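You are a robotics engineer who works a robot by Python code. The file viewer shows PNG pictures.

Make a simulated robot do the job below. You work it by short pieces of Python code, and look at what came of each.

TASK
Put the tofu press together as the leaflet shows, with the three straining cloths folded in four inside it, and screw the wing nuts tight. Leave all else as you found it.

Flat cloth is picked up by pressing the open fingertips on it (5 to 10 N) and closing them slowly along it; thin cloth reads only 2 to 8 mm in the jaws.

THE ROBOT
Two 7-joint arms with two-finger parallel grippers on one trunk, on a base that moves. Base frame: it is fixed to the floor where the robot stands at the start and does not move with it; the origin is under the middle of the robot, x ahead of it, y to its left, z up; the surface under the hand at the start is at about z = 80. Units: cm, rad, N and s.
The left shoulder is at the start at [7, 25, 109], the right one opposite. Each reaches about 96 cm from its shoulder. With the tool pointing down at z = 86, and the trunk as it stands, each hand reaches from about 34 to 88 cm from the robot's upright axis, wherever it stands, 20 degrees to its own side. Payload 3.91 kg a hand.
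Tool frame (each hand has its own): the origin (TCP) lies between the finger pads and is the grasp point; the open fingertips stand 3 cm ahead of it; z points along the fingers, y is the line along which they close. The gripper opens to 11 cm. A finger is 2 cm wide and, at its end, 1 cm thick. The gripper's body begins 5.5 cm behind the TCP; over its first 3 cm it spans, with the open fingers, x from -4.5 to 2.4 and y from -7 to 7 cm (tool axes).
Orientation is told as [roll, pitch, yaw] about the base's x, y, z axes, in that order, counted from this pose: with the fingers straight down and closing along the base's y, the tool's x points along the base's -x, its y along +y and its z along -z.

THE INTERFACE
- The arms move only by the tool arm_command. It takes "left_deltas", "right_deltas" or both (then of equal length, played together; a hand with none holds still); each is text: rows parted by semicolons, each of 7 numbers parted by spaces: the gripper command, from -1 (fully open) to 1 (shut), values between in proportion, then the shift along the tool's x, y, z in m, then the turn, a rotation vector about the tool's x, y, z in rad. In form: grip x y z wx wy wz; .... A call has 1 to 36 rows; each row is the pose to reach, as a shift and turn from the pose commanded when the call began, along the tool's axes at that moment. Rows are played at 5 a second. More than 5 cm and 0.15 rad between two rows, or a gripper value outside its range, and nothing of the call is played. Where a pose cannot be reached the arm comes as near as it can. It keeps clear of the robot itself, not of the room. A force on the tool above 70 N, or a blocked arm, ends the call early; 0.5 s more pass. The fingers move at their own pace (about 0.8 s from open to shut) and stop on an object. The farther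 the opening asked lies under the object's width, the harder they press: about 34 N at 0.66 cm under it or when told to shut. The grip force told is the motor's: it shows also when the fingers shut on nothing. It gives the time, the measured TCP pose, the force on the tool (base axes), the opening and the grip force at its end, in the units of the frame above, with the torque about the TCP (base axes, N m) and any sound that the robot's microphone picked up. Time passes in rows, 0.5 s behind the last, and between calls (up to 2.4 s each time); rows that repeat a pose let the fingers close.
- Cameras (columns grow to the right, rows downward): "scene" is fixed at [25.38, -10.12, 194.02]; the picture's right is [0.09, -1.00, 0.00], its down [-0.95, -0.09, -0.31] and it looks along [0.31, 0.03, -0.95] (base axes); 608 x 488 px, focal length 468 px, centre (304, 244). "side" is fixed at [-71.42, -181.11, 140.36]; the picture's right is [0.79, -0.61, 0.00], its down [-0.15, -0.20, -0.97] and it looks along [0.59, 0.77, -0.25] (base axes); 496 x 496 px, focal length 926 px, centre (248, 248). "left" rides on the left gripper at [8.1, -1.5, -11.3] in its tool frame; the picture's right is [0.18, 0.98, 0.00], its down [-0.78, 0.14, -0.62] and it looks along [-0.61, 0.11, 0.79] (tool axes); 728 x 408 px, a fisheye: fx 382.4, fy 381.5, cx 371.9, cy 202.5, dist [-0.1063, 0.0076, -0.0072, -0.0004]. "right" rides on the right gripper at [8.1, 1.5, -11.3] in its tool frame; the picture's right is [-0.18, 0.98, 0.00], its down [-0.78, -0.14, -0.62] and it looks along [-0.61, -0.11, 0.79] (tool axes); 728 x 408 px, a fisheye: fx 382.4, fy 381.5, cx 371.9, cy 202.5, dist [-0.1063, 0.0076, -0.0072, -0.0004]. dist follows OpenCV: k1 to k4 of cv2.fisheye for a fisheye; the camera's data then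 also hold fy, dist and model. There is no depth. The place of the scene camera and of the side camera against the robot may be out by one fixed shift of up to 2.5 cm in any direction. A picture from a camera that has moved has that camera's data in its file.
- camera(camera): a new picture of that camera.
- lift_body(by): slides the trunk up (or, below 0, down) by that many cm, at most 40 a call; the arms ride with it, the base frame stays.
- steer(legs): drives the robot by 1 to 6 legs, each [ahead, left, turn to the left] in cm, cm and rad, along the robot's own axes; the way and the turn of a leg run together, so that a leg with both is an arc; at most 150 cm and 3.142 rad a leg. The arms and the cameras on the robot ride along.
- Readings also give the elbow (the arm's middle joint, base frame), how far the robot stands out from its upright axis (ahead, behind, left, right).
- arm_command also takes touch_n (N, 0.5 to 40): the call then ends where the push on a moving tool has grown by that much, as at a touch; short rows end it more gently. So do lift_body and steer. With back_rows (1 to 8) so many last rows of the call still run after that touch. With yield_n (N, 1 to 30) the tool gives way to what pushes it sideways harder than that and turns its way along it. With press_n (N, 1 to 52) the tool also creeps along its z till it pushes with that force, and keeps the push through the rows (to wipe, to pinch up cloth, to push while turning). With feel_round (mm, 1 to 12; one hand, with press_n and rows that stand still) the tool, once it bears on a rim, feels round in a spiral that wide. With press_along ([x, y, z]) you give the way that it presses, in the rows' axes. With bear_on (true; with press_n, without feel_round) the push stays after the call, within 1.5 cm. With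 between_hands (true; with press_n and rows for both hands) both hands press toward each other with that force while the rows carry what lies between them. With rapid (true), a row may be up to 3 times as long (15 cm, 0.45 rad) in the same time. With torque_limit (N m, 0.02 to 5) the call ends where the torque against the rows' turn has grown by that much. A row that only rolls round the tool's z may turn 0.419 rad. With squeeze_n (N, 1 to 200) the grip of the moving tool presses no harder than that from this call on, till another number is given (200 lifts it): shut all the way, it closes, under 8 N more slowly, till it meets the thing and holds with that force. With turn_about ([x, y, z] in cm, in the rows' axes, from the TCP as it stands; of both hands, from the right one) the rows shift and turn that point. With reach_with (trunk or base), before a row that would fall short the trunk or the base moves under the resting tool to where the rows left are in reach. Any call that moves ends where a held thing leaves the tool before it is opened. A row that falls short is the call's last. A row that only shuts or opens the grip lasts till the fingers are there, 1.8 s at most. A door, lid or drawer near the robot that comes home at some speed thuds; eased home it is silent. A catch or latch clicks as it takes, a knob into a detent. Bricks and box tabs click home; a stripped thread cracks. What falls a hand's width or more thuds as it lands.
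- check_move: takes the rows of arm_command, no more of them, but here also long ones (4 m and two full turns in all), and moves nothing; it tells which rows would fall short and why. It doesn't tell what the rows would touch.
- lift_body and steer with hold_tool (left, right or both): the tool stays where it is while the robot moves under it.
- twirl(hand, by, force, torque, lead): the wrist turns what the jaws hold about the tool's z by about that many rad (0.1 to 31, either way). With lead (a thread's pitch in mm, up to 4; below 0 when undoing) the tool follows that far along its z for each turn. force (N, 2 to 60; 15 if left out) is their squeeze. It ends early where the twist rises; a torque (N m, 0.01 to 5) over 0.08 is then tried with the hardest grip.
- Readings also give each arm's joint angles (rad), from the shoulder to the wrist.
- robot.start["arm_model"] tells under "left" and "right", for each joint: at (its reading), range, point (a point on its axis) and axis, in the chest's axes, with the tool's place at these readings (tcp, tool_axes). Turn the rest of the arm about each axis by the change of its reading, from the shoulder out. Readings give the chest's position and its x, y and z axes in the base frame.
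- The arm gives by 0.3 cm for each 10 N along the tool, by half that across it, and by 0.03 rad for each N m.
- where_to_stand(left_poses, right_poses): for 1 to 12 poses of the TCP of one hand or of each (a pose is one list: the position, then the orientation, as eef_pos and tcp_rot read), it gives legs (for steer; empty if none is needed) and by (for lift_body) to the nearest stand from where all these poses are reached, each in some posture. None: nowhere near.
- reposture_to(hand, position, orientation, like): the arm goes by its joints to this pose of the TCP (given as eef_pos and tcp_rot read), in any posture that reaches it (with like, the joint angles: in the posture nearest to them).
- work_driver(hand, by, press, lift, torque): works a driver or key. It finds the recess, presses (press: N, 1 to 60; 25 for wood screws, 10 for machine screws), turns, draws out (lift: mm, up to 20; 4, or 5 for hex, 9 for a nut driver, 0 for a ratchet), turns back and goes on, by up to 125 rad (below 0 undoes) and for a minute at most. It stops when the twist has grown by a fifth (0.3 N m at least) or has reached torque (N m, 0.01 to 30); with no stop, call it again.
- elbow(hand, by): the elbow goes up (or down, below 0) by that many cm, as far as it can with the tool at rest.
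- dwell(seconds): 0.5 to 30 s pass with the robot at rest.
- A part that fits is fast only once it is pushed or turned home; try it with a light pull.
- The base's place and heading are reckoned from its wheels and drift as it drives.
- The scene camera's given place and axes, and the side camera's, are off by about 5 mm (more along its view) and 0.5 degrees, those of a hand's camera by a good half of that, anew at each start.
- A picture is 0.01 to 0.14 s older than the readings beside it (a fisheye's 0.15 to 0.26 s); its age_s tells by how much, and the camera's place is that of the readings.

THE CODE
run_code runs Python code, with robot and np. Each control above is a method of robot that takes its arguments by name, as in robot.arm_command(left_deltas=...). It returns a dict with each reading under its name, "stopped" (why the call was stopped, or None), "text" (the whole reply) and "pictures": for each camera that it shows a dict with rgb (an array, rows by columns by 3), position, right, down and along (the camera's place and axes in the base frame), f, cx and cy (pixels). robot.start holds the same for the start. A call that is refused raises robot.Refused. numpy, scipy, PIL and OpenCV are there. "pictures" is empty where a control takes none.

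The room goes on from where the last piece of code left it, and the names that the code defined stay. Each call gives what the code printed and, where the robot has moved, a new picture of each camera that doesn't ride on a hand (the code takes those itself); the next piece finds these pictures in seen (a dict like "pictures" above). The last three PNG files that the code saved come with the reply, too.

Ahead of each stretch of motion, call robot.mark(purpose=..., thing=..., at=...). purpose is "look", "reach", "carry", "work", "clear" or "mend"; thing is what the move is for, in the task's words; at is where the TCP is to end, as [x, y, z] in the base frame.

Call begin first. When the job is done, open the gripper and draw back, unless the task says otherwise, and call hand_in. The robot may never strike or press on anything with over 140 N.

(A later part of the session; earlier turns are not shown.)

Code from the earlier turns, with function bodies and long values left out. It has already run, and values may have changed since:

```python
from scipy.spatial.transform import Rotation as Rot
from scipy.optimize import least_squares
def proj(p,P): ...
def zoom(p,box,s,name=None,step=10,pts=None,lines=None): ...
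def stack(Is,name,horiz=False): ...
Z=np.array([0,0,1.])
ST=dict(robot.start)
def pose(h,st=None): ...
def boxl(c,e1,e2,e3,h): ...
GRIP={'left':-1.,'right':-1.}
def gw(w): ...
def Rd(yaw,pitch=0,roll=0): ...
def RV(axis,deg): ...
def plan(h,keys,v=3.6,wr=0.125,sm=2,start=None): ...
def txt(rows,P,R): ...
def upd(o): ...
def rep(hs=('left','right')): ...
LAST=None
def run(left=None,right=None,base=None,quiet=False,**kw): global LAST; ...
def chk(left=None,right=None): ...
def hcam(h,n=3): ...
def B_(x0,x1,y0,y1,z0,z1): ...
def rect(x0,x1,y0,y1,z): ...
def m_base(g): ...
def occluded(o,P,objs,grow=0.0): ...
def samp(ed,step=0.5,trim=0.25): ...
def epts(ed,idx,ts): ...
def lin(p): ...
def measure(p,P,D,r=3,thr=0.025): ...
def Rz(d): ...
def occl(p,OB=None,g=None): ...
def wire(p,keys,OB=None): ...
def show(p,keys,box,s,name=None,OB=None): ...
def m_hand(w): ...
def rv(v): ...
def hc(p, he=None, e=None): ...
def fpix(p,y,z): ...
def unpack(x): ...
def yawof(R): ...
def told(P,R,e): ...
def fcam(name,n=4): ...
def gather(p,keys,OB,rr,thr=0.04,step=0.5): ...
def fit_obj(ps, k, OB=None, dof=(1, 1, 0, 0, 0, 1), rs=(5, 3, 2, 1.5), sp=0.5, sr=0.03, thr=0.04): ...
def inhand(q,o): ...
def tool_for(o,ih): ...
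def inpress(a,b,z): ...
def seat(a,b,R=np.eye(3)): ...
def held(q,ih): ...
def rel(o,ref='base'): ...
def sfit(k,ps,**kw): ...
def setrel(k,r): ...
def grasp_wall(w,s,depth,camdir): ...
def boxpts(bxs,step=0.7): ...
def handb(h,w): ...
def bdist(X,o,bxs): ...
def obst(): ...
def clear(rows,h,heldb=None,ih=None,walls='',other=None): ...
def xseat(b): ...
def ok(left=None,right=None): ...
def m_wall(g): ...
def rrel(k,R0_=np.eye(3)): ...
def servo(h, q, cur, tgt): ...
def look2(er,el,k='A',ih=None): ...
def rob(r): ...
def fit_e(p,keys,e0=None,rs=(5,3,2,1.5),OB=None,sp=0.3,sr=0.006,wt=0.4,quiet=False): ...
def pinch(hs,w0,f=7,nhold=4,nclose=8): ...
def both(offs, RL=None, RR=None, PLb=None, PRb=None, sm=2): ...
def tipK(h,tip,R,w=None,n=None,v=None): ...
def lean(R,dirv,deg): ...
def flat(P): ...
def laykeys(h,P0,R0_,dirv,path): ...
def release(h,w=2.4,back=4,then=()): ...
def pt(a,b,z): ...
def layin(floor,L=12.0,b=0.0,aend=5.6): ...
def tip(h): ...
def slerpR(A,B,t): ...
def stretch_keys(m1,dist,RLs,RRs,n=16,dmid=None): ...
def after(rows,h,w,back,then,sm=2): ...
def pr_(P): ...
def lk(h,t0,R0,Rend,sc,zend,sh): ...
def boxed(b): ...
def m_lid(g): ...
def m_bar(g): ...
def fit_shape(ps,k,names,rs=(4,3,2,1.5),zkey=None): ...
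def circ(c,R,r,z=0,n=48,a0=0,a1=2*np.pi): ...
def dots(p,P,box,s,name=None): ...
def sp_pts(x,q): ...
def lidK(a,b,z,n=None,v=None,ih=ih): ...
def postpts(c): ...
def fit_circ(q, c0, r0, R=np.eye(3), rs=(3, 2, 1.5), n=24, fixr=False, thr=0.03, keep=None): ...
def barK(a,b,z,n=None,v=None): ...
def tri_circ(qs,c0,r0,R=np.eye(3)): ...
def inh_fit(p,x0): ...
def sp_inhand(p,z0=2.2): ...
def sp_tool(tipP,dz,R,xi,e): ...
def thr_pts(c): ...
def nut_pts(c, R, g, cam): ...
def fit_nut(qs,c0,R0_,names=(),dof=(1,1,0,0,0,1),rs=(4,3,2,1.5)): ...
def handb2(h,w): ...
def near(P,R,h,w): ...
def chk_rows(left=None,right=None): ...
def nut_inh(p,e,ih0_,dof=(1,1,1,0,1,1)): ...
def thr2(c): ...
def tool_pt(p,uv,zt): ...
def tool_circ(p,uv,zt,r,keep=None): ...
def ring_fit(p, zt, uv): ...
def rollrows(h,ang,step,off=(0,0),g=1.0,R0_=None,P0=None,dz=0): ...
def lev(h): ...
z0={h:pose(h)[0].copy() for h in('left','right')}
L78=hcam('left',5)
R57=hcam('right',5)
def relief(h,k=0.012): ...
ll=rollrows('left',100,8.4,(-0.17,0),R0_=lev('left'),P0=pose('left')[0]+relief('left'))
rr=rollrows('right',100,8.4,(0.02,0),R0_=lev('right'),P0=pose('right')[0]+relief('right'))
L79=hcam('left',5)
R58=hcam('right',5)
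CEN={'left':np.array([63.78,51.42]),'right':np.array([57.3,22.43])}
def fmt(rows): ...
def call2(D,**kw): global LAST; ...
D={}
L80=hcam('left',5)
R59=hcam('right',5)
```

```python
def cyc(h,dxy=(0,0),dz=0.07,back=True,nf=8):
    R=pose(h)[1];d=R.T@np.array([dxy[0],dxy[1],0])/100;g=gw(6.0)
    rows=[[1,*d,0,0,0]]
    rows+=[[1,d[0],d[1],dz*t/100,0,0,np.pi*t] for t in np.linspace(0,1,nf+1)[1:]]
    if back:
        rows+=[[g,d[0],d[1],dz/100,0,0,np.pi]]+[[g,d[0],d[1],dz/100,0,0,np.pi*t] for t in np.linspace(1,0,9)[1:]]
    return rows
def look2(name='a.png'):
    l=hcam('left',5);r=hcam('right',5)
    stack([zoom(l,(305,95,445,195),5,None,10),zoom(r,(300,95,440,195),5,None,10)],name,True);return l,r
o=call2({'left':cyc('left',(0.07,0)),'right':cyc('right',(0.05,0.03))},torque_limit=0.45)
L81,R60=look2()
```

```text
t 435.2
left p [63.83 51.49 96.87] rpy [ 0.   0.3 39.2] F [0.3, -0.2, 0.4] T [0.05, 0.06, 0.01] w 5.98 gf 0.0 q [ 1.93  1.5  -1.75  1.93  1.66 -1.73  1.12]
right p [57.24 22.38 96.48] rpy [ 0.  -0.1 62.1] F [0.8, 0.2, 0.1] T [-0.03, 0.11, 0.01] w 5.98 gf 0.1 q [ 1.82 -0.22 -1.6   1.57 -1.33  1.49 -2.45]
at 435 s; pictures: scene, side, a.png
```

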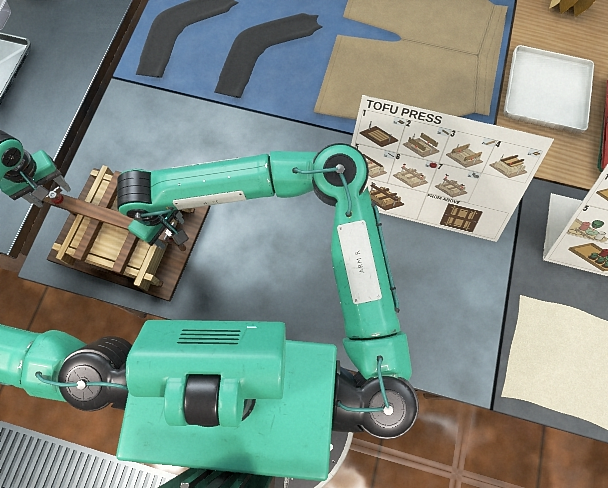

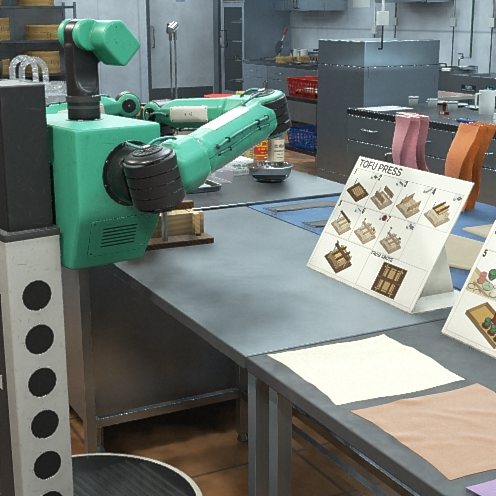

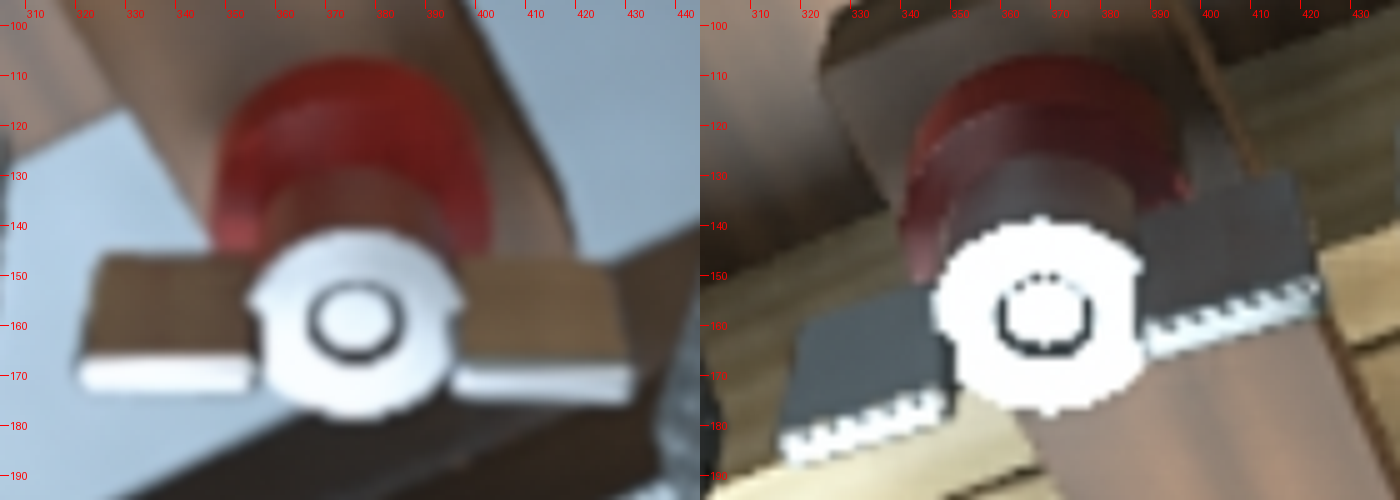

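```python
def wing(p,z0=3.35,a0=0):
    q=hc(p,None,None);P,R=q['tcp'];c=P+R@np.array([0,0,z0]);R0_=R@np.diag([-1,1,-1])@Rz(a0)
    uv=proj(q,c-R[:,2]*1.2);c=fit_circ(q,c-R[:,2]*1.2,0.89,R,rs=(6,4,3,2),fixr=True,keep=lambda A:abs((A-c)@R[:,0])>0.45)[0]+R[:,2]*1.2
    import io,contextlib
    with contextlib.redirect_stdout(io.StringIO()): c,Rn,_=fit_nut([q],c,R0_,dof=(1,1,0,0,0,1),rs=(6,4,3,2,1.5))
    ih=inhand(q,(c,Rn));a=np.degrees(Rot.from_matrix(ih[1]@np.diag([-1,1,-1])).as_rotvec())[2];return ih[0],a
print(wing(L80),wing(R59),wing(L81,a0=7),wing(R60,a0=7))
def cyc(h,da=0,dxy=(0,0),dz=0.08,back=True,nf=8):
    R=pose(h)[1];d=R.T@np.array([dxy[0],dxy[1],0])/100;g=gw(6.0);a=np.radians(da)
    rows=[[g,*d,0,0,a]] if abs(da)>0 else []
    rows+=[[1,*d,0,0,a]]
    rows+=[[1,d[0],d[1],dz*t/100,0,0,a+np.pi*t] for t in [*np.linspace(0,1,nf+1)[1:],1]]
    if back:
        rows+=[[g,d[0],d[1],dz/100,0,0,a+np.pi]]+[[g,d[0],d[1],dz/100,0,0,a+np.pi*t] for t in np.linspace(1,0,9)[1:]]
    return rows
aL,aR=wing(L81,a0=7)[1],wing(R60,a0=7)[1]
assert -12<aL<-3 and -12<aR<-3
o=call2({'left':cyc('left',aL,(-0.04,-0.05)),'right':cyc('right',aR,(0.02,0.03))},torque_limit=0.45)
L82,R61=look2();print(wing(L82),wing(R61))
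```

```text
(array([0.06, 0.  , 3.35]), np.float64(-0.8900846246429567)) (array([0.09, 0.02, 3.35]), np.float64(0.4326112893971989)) (array([0.07, 0.05, 3.35]), np.float64(-8.837891008606967)) (array([ 0.14, -0.01,  3.35]), np.float64(-8.995821820035133))
t 440.5
left p [63.73 51.3  96.85] rpy [ 0.   0.4 48.3] F [0.6, -0.2, -0.3] T [0.03, 0.1, 0.02] w 5.98 gf 0.0 q [ 1.81  1.5  -1.62  1.93  1.66 -1.74  1.28]
right p [57.32 22.41 96.45] rpy [ 0.   0.2 70.9] F [1.0, 0.0, 0.8] T [0.01, 0.14, 0.0] w 5.98 gf 0.1 q [ 1.8  -0.22 -1.58  1.56 -1.35  1.51 -2.61]
(array([-0.13,  0.04,  3.35]), np.float64(-2.7034614158847403)) (array([0.2 , 0.07, 3.35]), np.float64(-2.216073371993262))
at 440 s; pictures: scene, side, a.png
```

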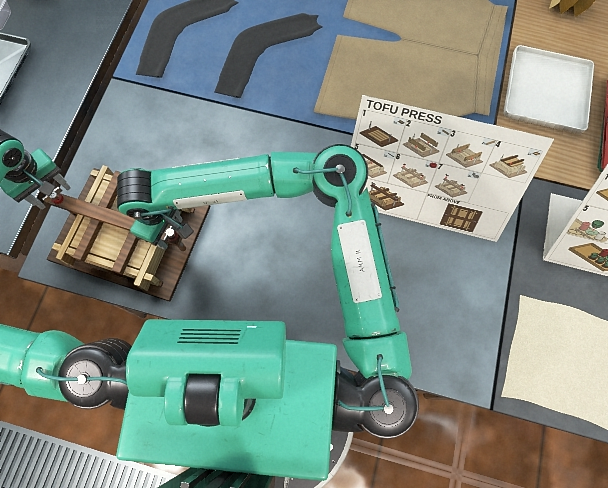

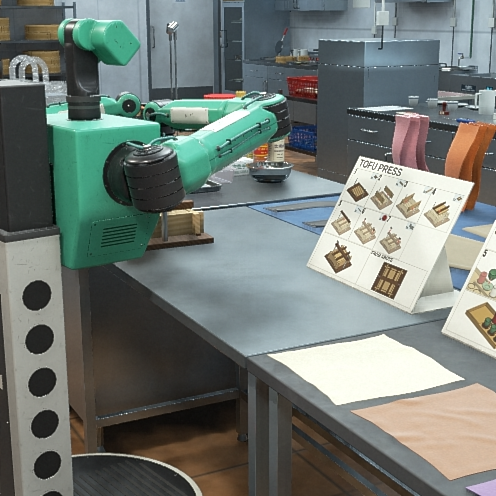

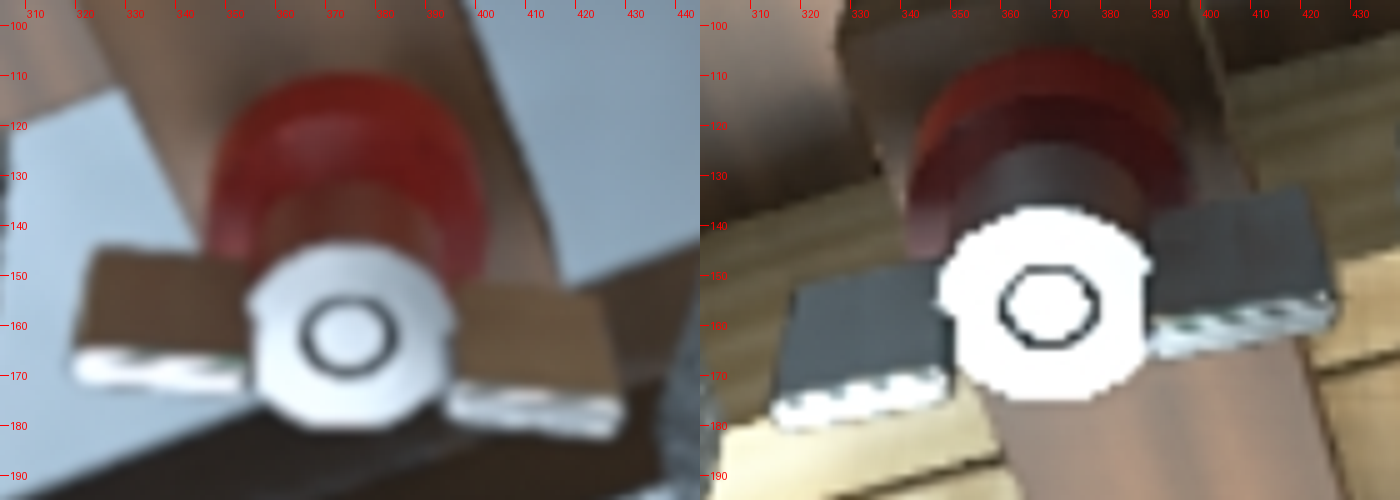

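```python
l,r=look2()
print(wing(l),wing(r))
print(pose('left'),pose('right'))
```

```text
(array([-0.13,  0.04,  3.35]), np.float64(-2.6913620605036983)) (array([0.2 , 0.07, 3.35]), np.float64(-2.3325037144154255))
(array([63.73, 51.3 , 96.85]), array([[-0.67, -0.75, -0.  ],
       [-0.75,  0.67, -0.01],
       [ 0.01,  0.  , -1.  ]])) (array([57.32, 22.41, 96.45]), array([[-0.33, -0.95, -0.  ],
       [-0.95,  0.33, -0.  ],
       [ 0.  , -0.  , -1.  ]]))
at 440 s; pictures: a.png
```

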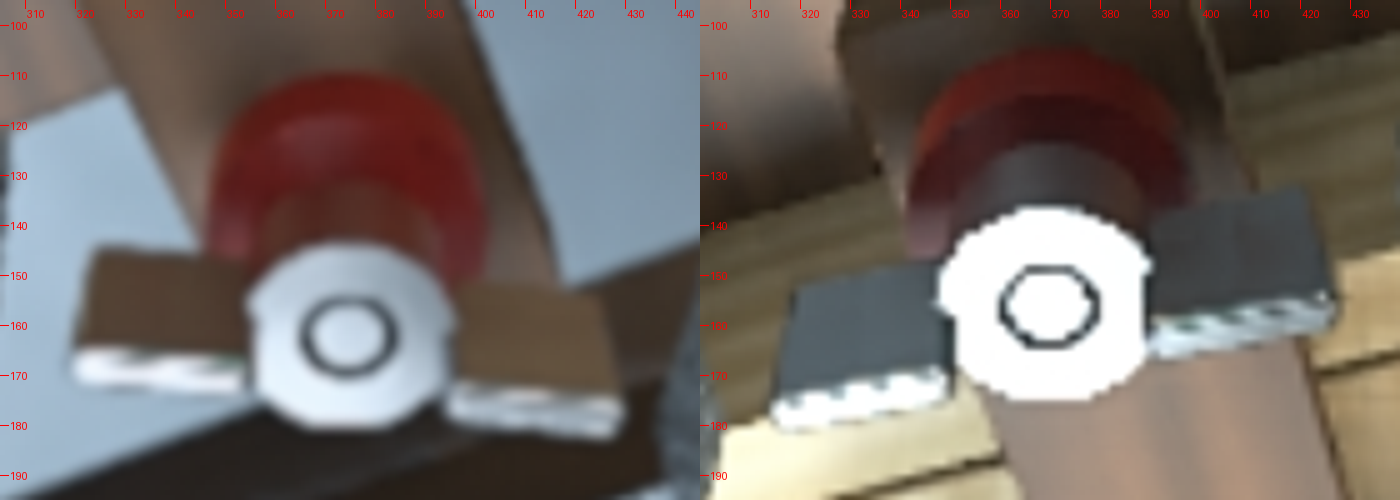

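```python
robot.mark(purpose='work',thing='wing nuts',at=[63.73,51.3,96.77])
o=call2({'left':cyc('left',-2.5),'right':cyc('right',-2.2)},torque_limit=0.45)
l,r=look2()
print(wing(l),wing(r))
```

```text
t 445.4
left p [63.76 51.37 96.75] rpy [ 0.   0.3 50.5] F [0.6, -0.4, -0.2] T [0.06, 0.1, 0.01] w 5.98 gf 0.1 q [ 1.68  1.5  -1.49  1.93  1.65 -1.74  1.32]
right p [57.26 22.44 96.34] rpy [-0.2  0.4 73.2] F [1.2, -0.2, 0.5] T [0.02, 0.16, -0.01] w 5.98 gf 0.0 q [ 1.78 -0.22 -1.57  1.57 -1.37  1.53 -2.64]
(array([0.01, 0.04, 3.35]), np.float64(1.1207787251182417)) (array([0.11, 0.02, 3.35]), np.float64(0.9640199893251552))
at 445 s; pictures: scene, side, a.png
```

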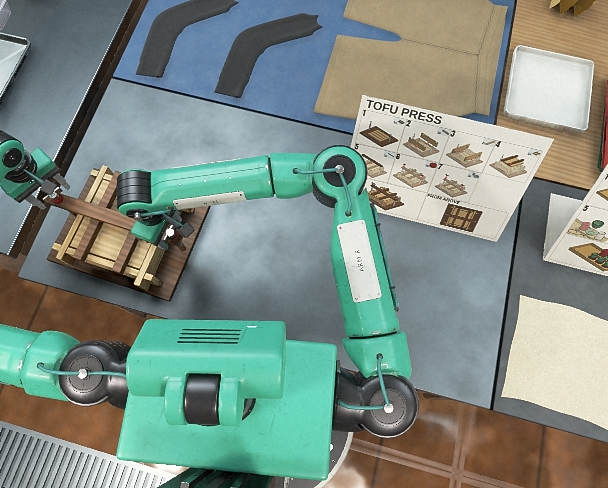

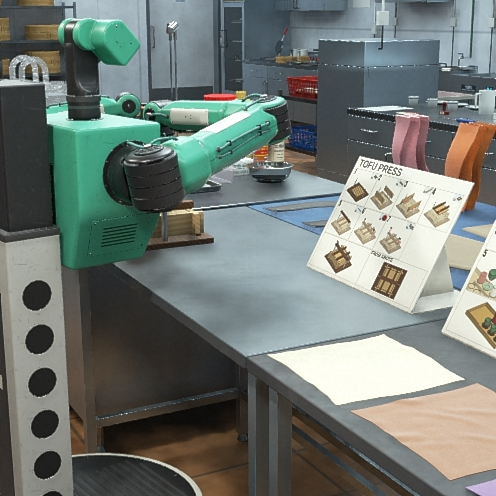

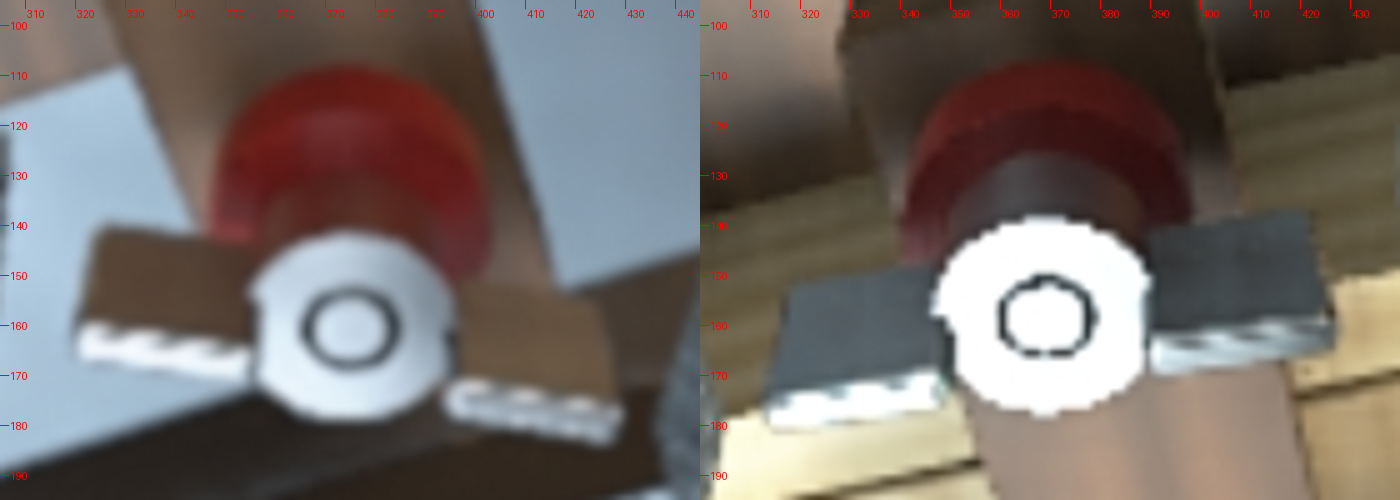

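```python
o=call2({'left':cyc('left',0),'right':cyc('right',0)},torque_limit=0.45)
l,r=look2()
print(wing(l),wing(r))
```

```text
t 450.1
left p [63.78 51.33 96.64] rpy [ 0.   0.2 50.6] F [0.4, 0.0, 0.1] T [0.01, 0.09, 0.02] w 5.98 gf 0.1 q [ 1.58  1.5  -1.39  1.93  1.64 -1.75  1.32]
right p [57.23 22.41 96.27] rpy [ 0.2  0.  73.4] F [1.0, -0.2, 0.6] T [0.03, 0.14, 0.0] w 5.98 gf 0.1 q [ 1.76 -0.22 -1.56  1.57 -1.38  1.54 -2.64]
(array([-0.06,  0.06,  3.35]), np.float64(0.9703527713208498)) (array([0.13, 0.05, 3.35]), np.float64(0.6087024194352917))
at 450 s; pictures: scene, side, a.png
```

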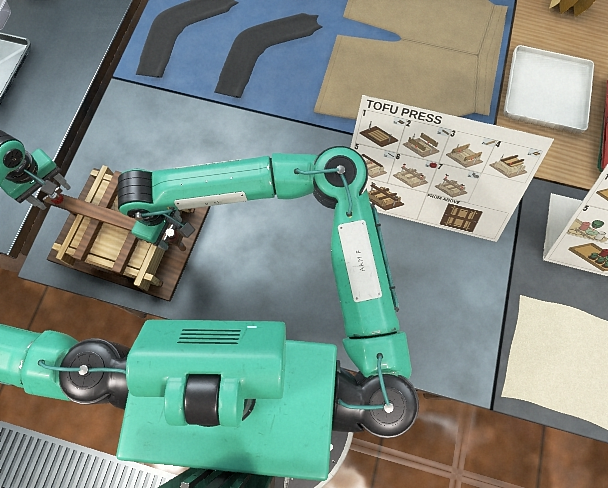

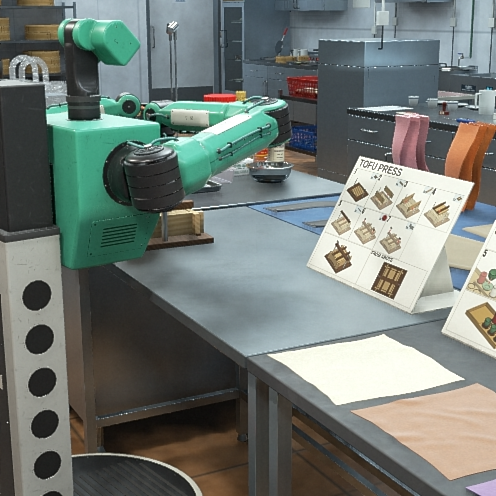

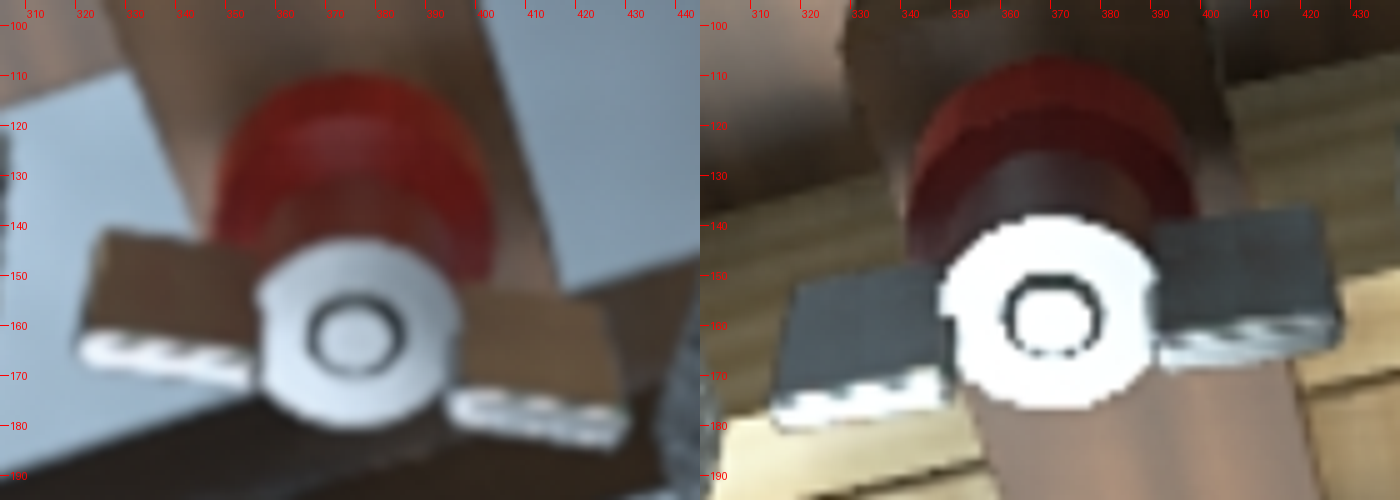

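```python
o=call2({'left':cyc('left',0),'right':cyc('right',0)},torque_limit=0.45)
l,r=look2()
print(wing(l),wing(r))
```

```text
t 454.9
left p [63.72 51.37 96.58] rpy [ 0.1  0.5 50.3] F [0.5, -0.4, 0.1] T [0.06, 0.09, 0.01] w 5.98 gf 0.1 q [ 1.48  1.5  -1.3   1.93  1.64 -1.75  1.32]
right p [57.3  22.41 96.19] rpy [-0.1  0.2 73.3] F [1.3, -0.1, 0.3] T [0.02, 0.19, 0.0] w 5.98 gf 0.0 q [ 1.76 -0.22 -1.57  1.57 -1.39  1.54 -2.64]
(array([0.01, 0.01, 3.35]), np.float64(2.9941214890205288)) (array([0.1 , 0.05, 3.35]), np.float64(2.732705776273611))
at 455 s; pictures: scene, side, a.png
```

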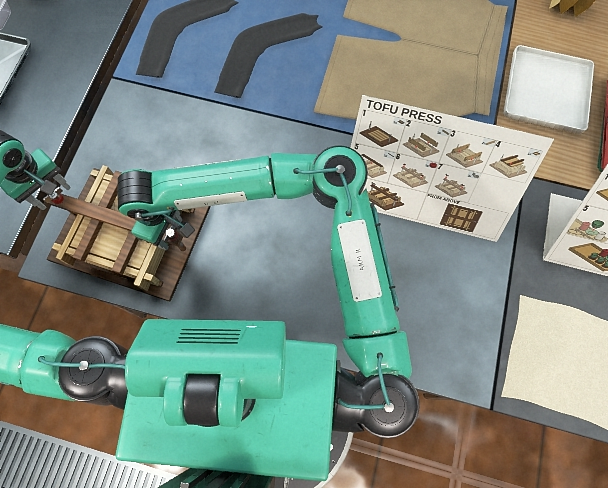

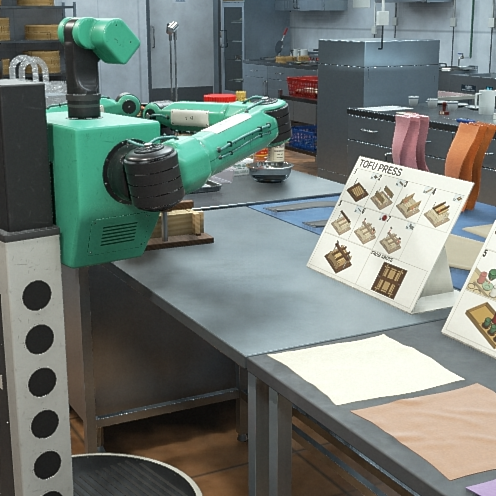

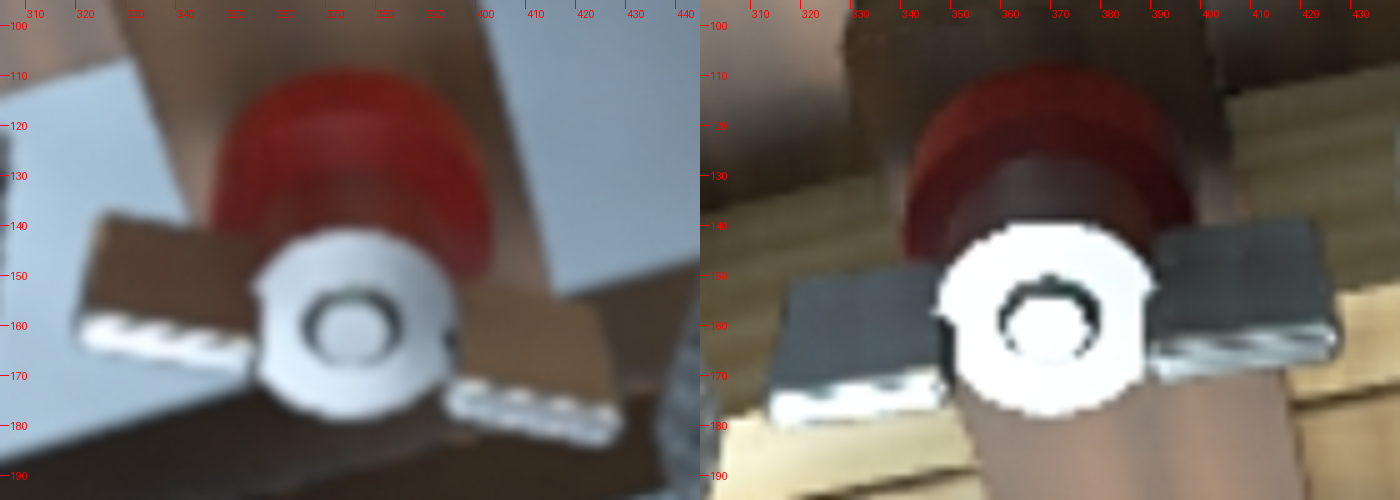

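```python
o=call2({'left':cyc('left',2.5),'right':cyc('right',2.3)},torque_limit=0.45)
l,r=look2()
print(wing(l),wing(r))
```

```text
t 460.0
left p [63.77 51.35 96.48] rpy [ 0.1  0.  48.1] F [-0.1, -0.3, 0.1] T [0.05, 0.0, 0.01] w 5.98 gf 0.0 q [ 1.46  1.5  -1.27  1.94  1.63 -1.75  1.28]
right p [57.29 22.42 96.14] rpy [-0.2  0.  71.1] F [1.0, -0.4, 0.4] T [0.06, 0.13, 0.0] w 5.98 gf 0.1 q [ 1.76 -0.22 -1.57  1.57 -1.39  1.53 -2.6 ]
(array([-0.04,  0.  ,  3.35]), np.float64(0.9624831124316683)) (array([0.13, 0.06, 3.35]), np.float64(1.029878361332969))
at 460 s; pictures: scene, side, a.png
```

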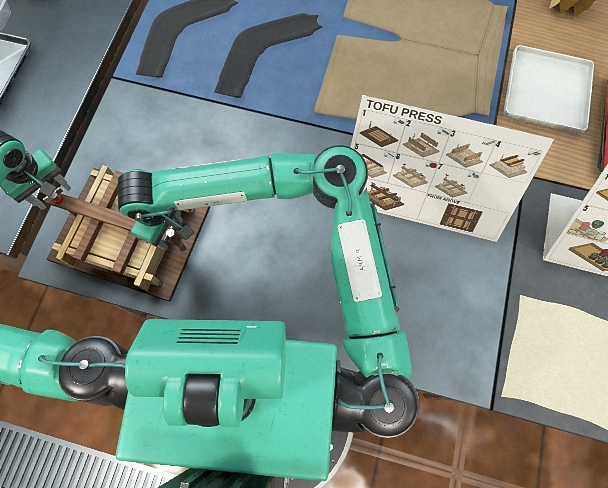

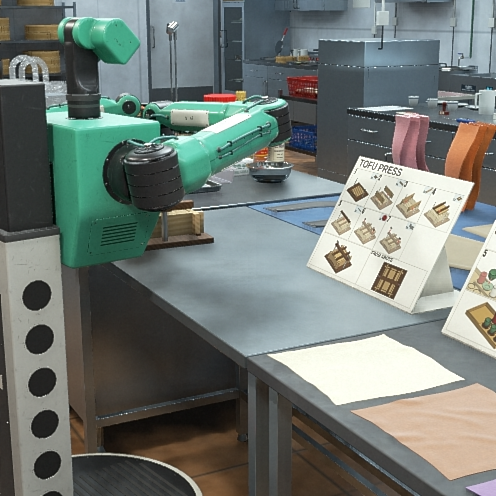

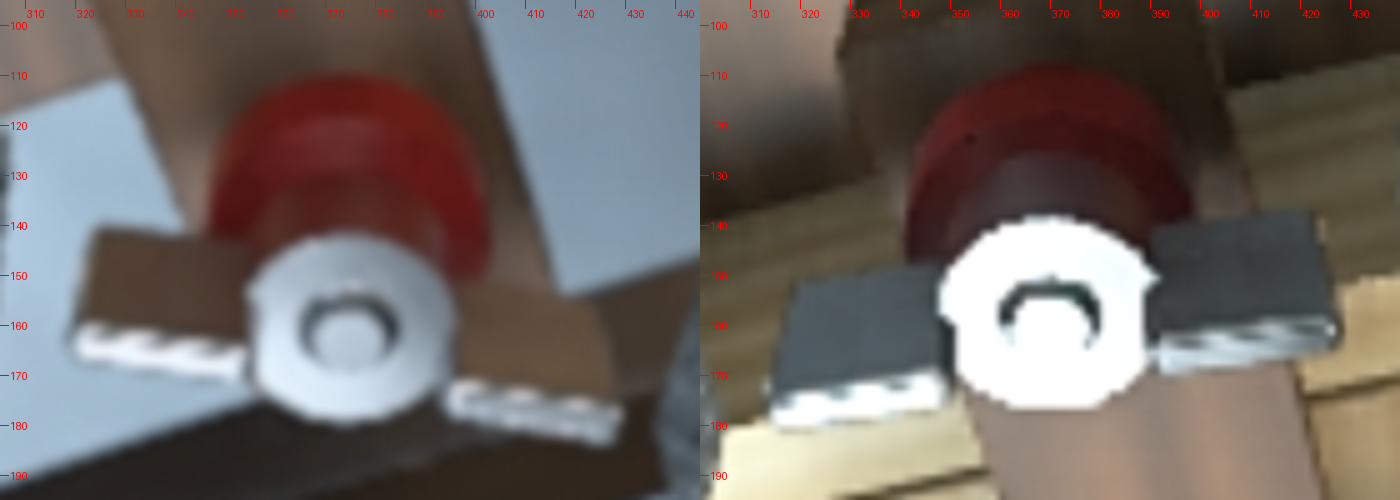

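```python
o=call2({'left':cyc('left',0,nf=14),'right':cyc('right',0,nf=14)},torque_limit=0.45)
l,r=look2()
print(wing(l),wing(r))
```

```text
t 465.9
left p [63.78 51.36 96.48] rpy [-0.1  0.2 48.3] F [0.5, 0.0, 0.1] T [0.0, 0.07, 0.02] w 5.98 gf 0.1 q [ 1.39  1.5  -1.2   1.94  1.63 -1.75  1.28]
right p [57.24 22.34 95.98] rpy [ 0.1  0.  71.1] F [0.9, 0.2, 0.4] T [-0.02, 0.13, 0.0] w 5.98 gf 0.1 q [ 1.75 -0.22 -1.56  1.57 -1.4   1.54 -2.6 ]
(array([-0.07,  0.01,  3.35]), np.float64(-1.9842058583133653)) (array([ 0.04, -0.04,  3.35]), np.float64(-1.5547613748158748))
at 466 s; pictures: scene, side, a.png
```

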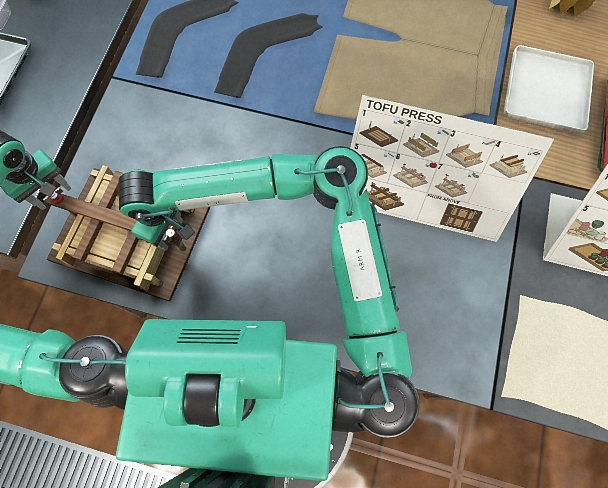

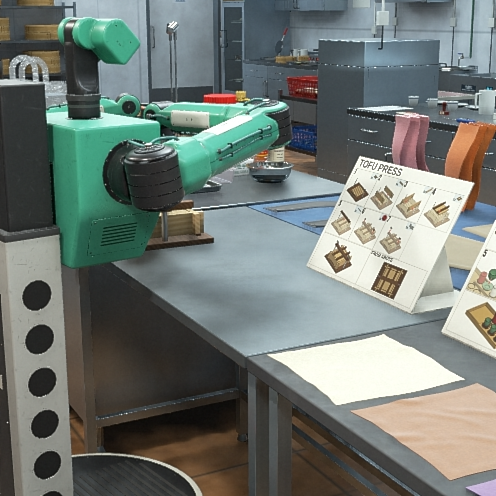

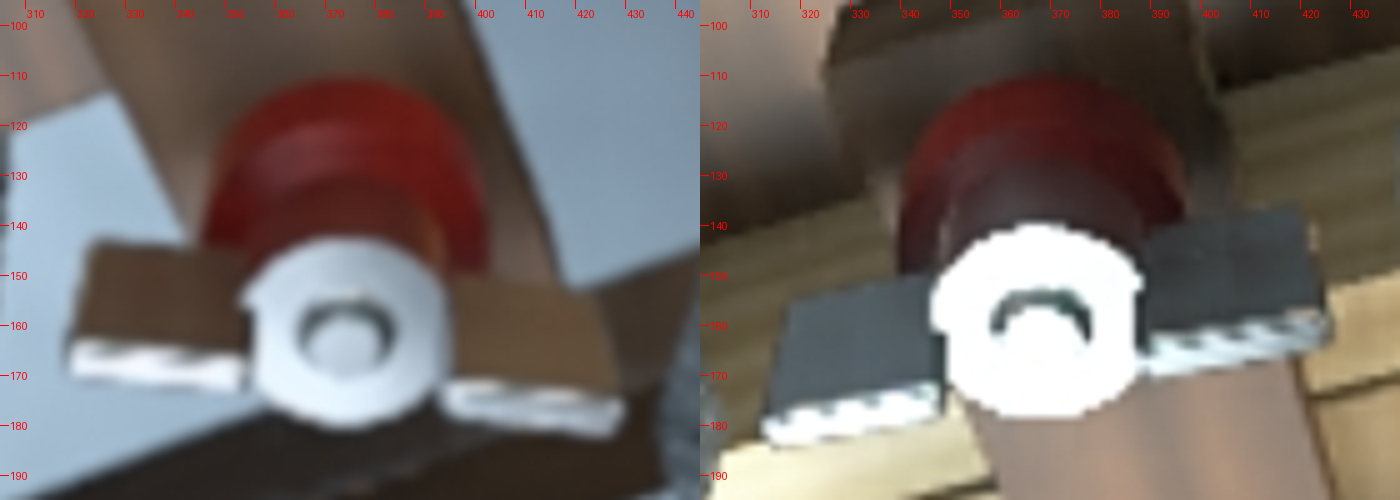

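```python
o=call2({'left':cyc('left',-1.5,nf=14,dz=0.07),'right':cyc('right',-1.3,nf=14,dz=0.06)},torque_limit=0.45)
l,r=look2()
print(wing(l),wing(r))
```

```text
STOPPED stopped in row 8 (left hand): the held thing left the tool; the commanded pose is now the measured one
t 468.0
left p [63.79 51.39 96.41] rpy [  0.    0.3 -22. ] F [0.4, 2.5, 0.5] T [0.16, 0.06, -0.08] w 1.58 gf 34.2 q [ 1.34  1.5  -1.16  1.94  1.62 -1.75  0.06]
right p [57.22 22.39 96.01] rpy [-0.4  0.   0.6] F [-0.2, -2.6, 0.4] T [0.02, 0.17, 0.04] w 1.58 gf 33.9 q [ 1.82 -0.22 -1.63  1.57 -1.33  1.46 -1.38]
(array([-0.06,  0.01,  3.35]), np.float64(-0.08073214529159502)) (array([-0.06, -0.01,  3.35]), np.float64(3.7798528992220555))
at 468 s; pictures: scene, side, a.png
```

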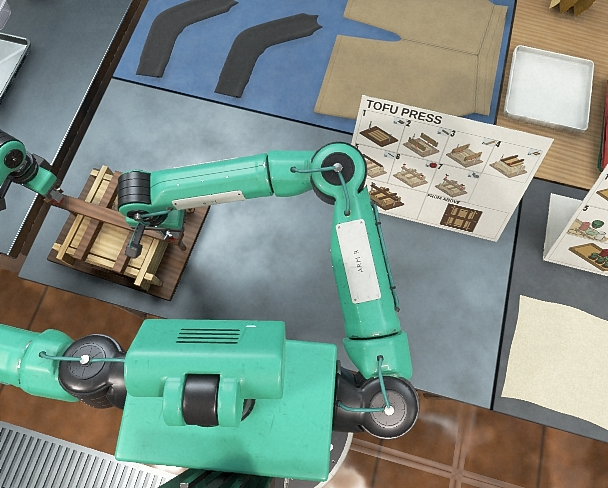

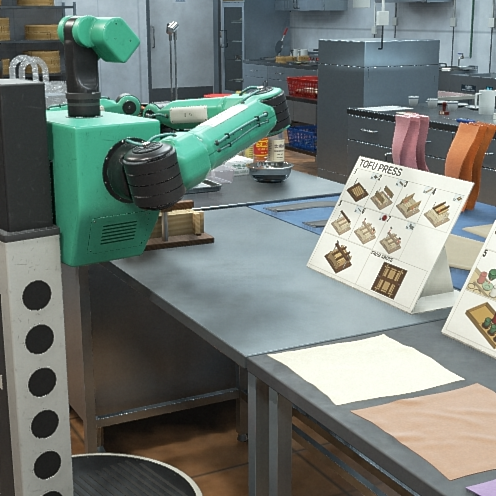

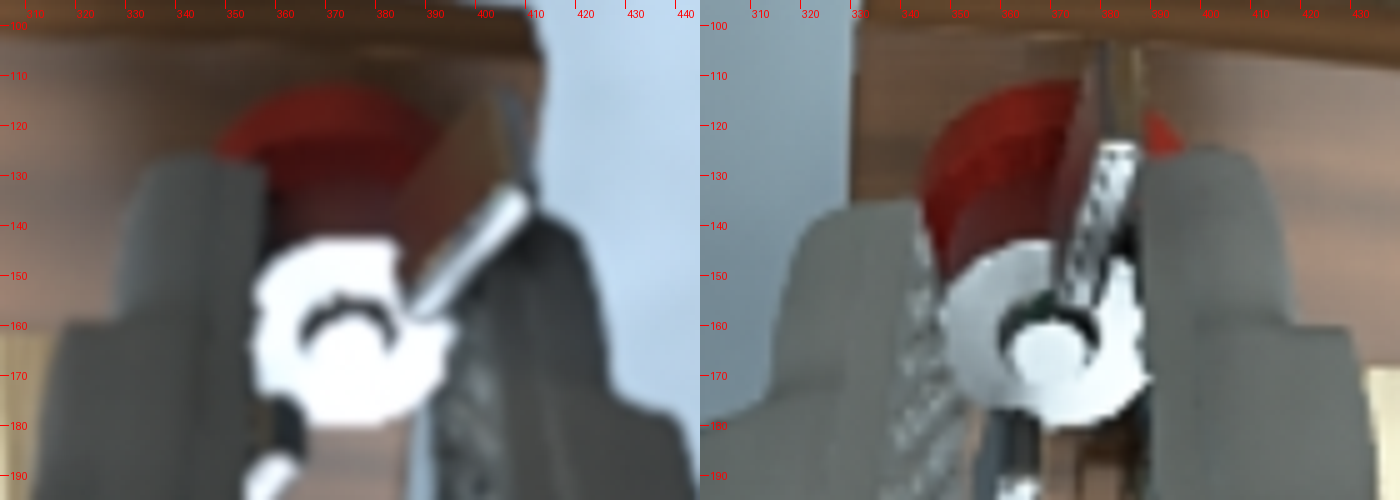

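```python
print(LAST['text'])
l=hcam('left',5);r=hcam('right',5)
stack([zoom(l,(285,80,465,260),4,None,20),zoom(r,(280,80,460,260),4,None,20)],'a.png',True)
```

```text
time: 468.0
left_eef_pos: [63.79, 51.39, 96.41]
left_tcp_rot: [0.0, 0.005, -0.384]
left_force: [0.4, 2.5, 0.5]
left_torque: [0.16, 0.06, -0.08]
left_width: 1.58
left_grip_force: 34.2
left_joint angles: [1.344, 1.499, -1.161, 1.937, 1.618, -1.751, 0.056]
left_elbow: [29.79, 64.78, 109.1]
right_eef_pos: [57.22, 22.39, 96.01]
right_tcp_rot: [-0.007, 0.0, 0.01]
right_force: [-0.2, -2.6, 0.4]
right_torque: [0.02, 0.17, 0.04]
right_width: 1.58
right_grip_force: 33.9
right_joint angles: [1.822, -0.223, -1.63, 1.569, -1.326, 1.464, -1.382]
right_elbow: [62.18, -14.3, 118.89]
left joints allow a turn about the tool's z of: [2.967, -2.793]
right joints allow a turn about the tool's z of: [3.84, -1.571]
trunk travel left (down, up): [-52.9, 41.1]
robot x, y, heading: [17.89, 0.03, 0.0]
stands out: [52.0, 29.0, 72.0, 32.0]
chest position: [18.16, 0.35, 109.33]
chest axes: [[1.0, -0.0024, -0.0029], [0.0024, 1.0, -0.0027], [0.003, 0.0027, 1.0]]
stopped in row 8 (left hand): the held thing left the tool; the commanded pose is now the measured one
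at 468 s; pictures: a.png
```

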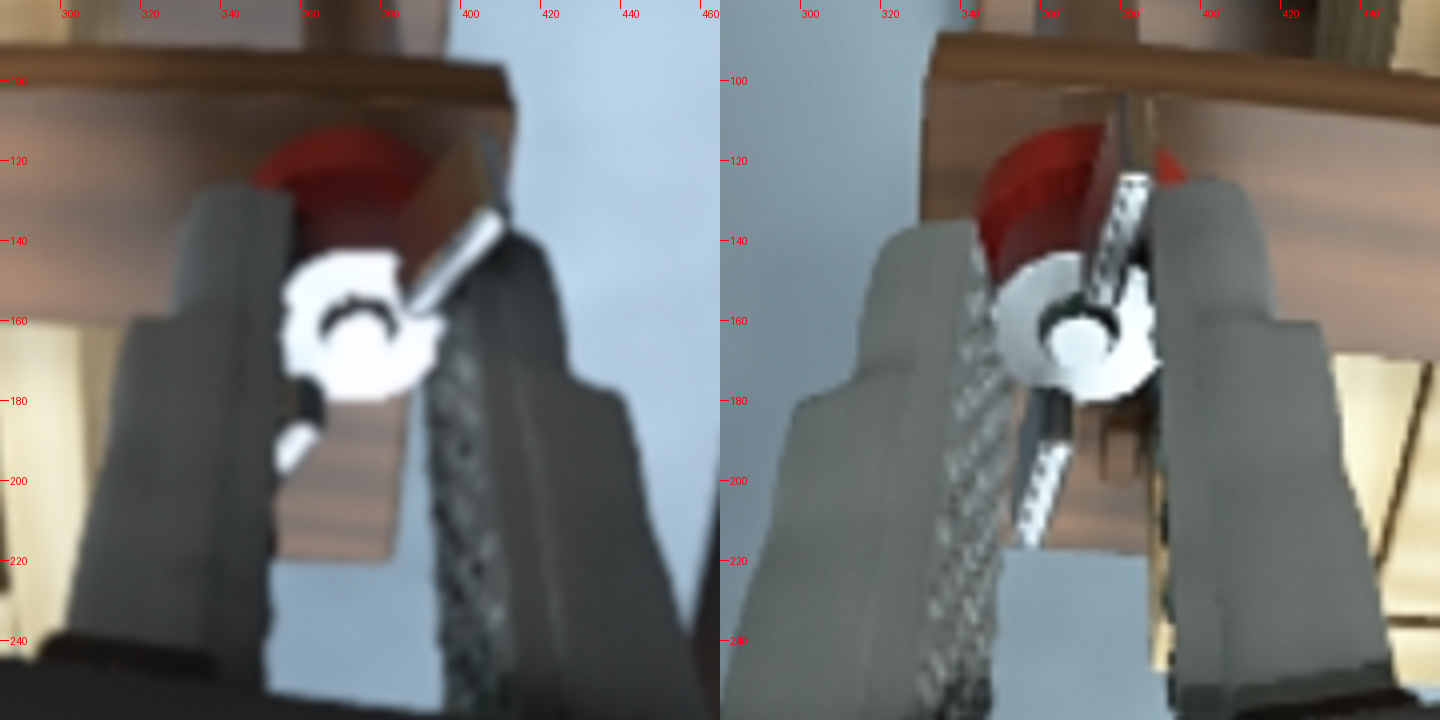

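```python
def tool_pt(p,uv,z):
    # back-project pixel onto plane z (tool frame)
    q=hc(p,None,None);P,R=q['tcp']
    s=least_squares(lambda x:proj(q,P+R@np.array([x[0],x[1],z])).ravel()-np.array(uv),[0.,0.]);return s.x
for p,pts in ((l,[(388,158),(409,133)]),(r,[(384,123),(357,217)])):
    A=[tool_pt(p,u,1.25) for u in pts];d=A[1]-A[0];print(np.round(A,2),np.degrees(np.arctan2(d[1],d[0])))
def turn(ang,step=0.1,dzp=0.15):
    n=int(np.ceil(ang/step));return [[1,0,0,dzp*ang*t/(2*np.pi)/100,0,0,ang*t] for t in np.linspace(0,1,n+1)[1:]]
o=call2({'left':turn(1.8,0.09),'right':turn(1.8,0.09)},torque_limit=0.7)
l=hcam('left',5);r=hcam('right',5)
stack([zoom(l,(285,80,465,260),4,None,20),zoom(r,(280,80,460,260),4,None,20)],'a.png',True)
```

```text
[[0.76 0.37]
 [2.   0.92]] 24.07401942526132
[[ 2.02  0.87]
 [-2.04 -0.93]] -156.17548316787546
STOPPED stopped in row 17 (left hand): the torque grew by the amount asked; the commanded pose is now the measured one
t 473.3
left p [63.81 51.38 96.37] rpy [   0.     0.1 -101.4] F [-0.1, 0.8, 1.0] T [0.05, 0.09, 0.12] w 1.66 gf 33.2 q [ 1.29  1.5  -1.1   1.94  1.61 -1.75 -1.33]
right p [57.35 22.4  96.01] rpy [  0.3  -0.4 -79.1] F [2.0, 0.3, 0.7] T [0.04, 0.11, 0.08] w 1.66 gf 34.1 q [ 1.94 -0.23 -1.72  1.57 -1.22  1.35 -0.03]
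at 473 s; pictures: scene, side, a.png
```

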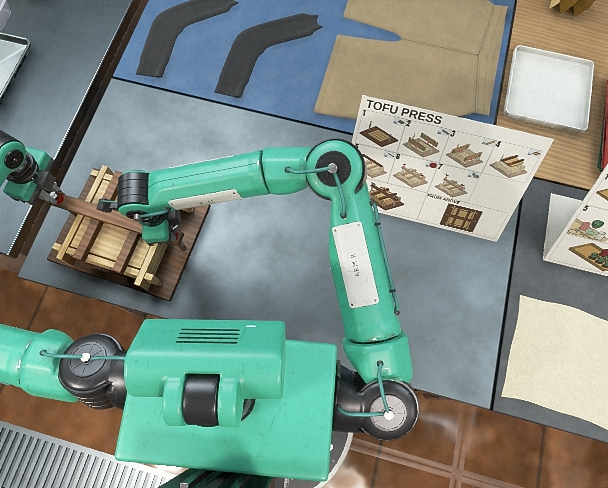

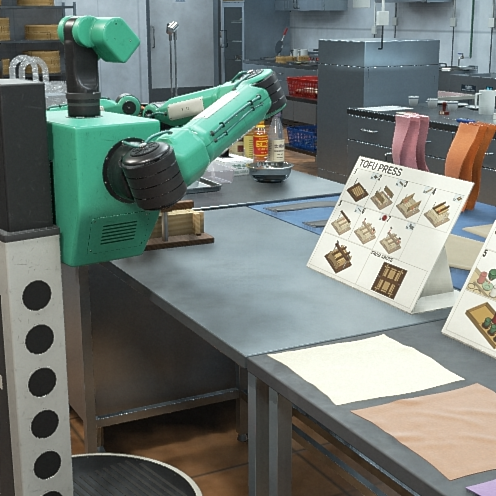

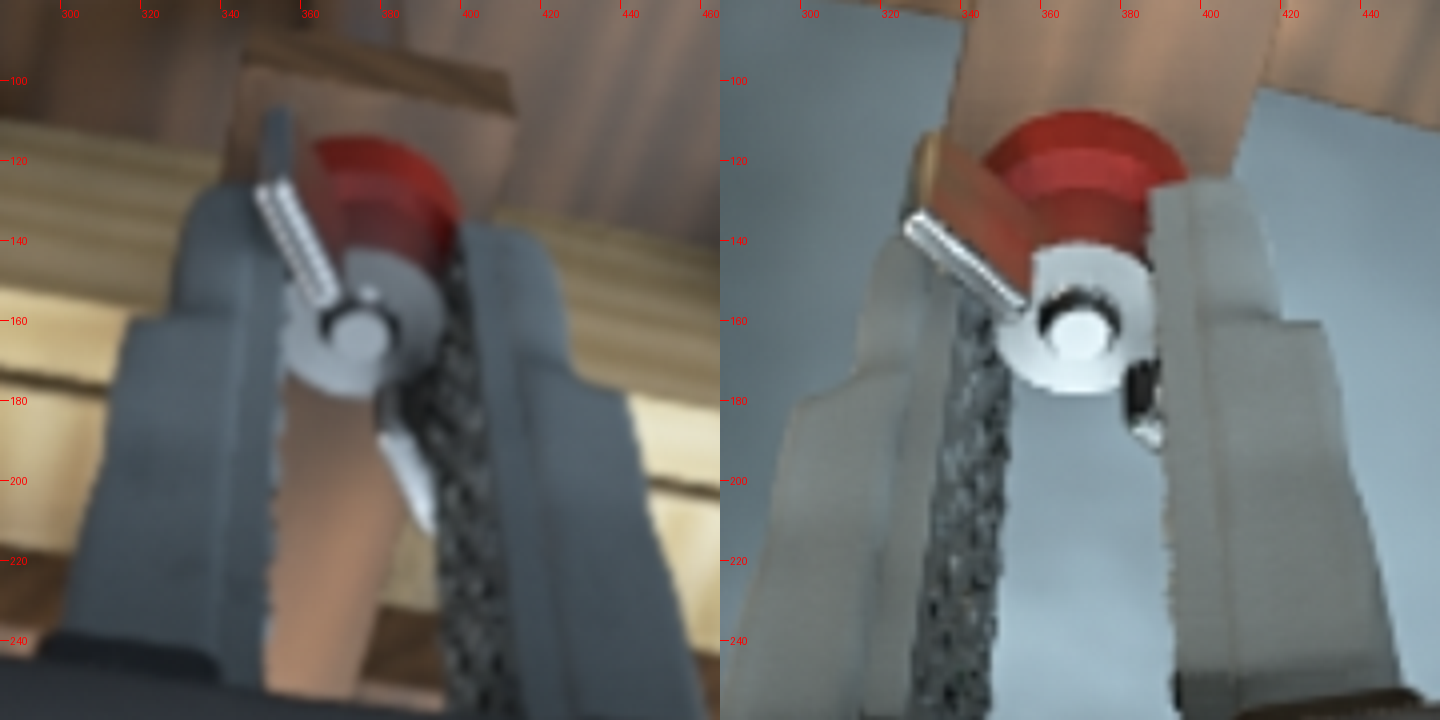

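```python
for h,p,pts in (('left',l,[(366,155),(352,126)]),('right',r,[(355,156),(329,135)])):
    A=[tool_pt(p,u,1.25) for u in pts];d=A[1]-A[0];a=np.degrees(np.arctan2(d[1],d[0]));a2=np.degrees(np.arctan2(A[1][1],A[1][0]));print(h,np.round(A,2),a,a2)
print(LAST['text'])
```

```text
left [[ 0.72 -0.51]
 [ 1.87 -1.25]] -32.35056230097722 -33.65725844631128
right [[ 0.82 -0.44]
 [ 1.87 -1.18]] -35.25206626959207 -32.331377440430465
time: 473.3
left_eef_pos: [63.81, 51.38, 96.37]
left_tcp_rot: [0.0, 0.002, -1.77]
left_force: [-0.1, 0.8, 1.0]
left_torque: [0.05, 0.09, 0.12]
left_width: 1.66
left_grip_force: 33.2
left_joint angles: [1.29, 1.499, -1.105, 1.939, 1.613, -1.751, -1.328]
left_elbow: [29.7, 64.79, 108.89]
right_eef_pos: [57.35, 22.4, 96.01]
right_tcp_rot: [0.005, -0.007, -1.381]
right_force: [2.0, 0.3, 0.7]
right_torque: [0.04, 0.11, 0.08]
right_width: 1.66
right_grip_force: 34.1
right_joint angles: [1.936, -0.234, -1.723, 1.571, -1.216, 1.349, -0.026]
right_elbow: [60.8, -13.88, 122.78]
left joints allow a turn about the tool's z of: [1.571, -4.189]
right joints allow a turn about the tool's z of: [2.443, -2.967]
trunk travel left (down, up): [-52.9, 41.1]
robot x, y, heading: [17.88, 0.04, 0.0]
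stands out: [52.0, 29.0, 72.0, 32.0]
chest position: [18.16, 0.35, 109.33]
chest axes: [[1.0, -0.0022, -0.0031], [0.0022, 1.0, -0.0027], [0.0031, 0.0027, 1.0]]
stopped in row 17 (left hand): the torque grew by the amount asked; the commanded pose is now the measured one
at 473 s; pictures: none, as the robot has not moved
```

```python
o=call2({'left':turn(0.6,0.04),'right':turn(0.6,0.04)},torque_limit=0.9)
l=hcam('left',5);r=hcam('right',5)
stack([zoom(l,(285,80,465,260),4,None,20),zoom(r,(280,80,460,260),4,None,20)],'a.png',True)
```

```text
STOPPED stopped in row 7 (left hand): the torque grew by the amount asked; the commanded pose is now the measured one
t 477.1
left p [63.81 51.38 96.36] rpy [   0.1    0.  -113.6] F [-0.2, 0.1, 0.8] T [-0.01, 0.02, 0.46] w 1.69 gf 33.4 q [ 1.28  1.5  -1.09  1.94  1.61 -1.75 -1.54]
right p [57.37 22.39 96.01] rpy [  0.2  -0.4 -91.3] F [0.5, 0.7, 0.4] T [0.0, 0.14, 0.36] w 1.67 gf 34.3 q [ 1.95 -0.24 -1.74  1.57 -1.19  1.33  0.18]
at 477 s; pictures: scene, side, a.png
```

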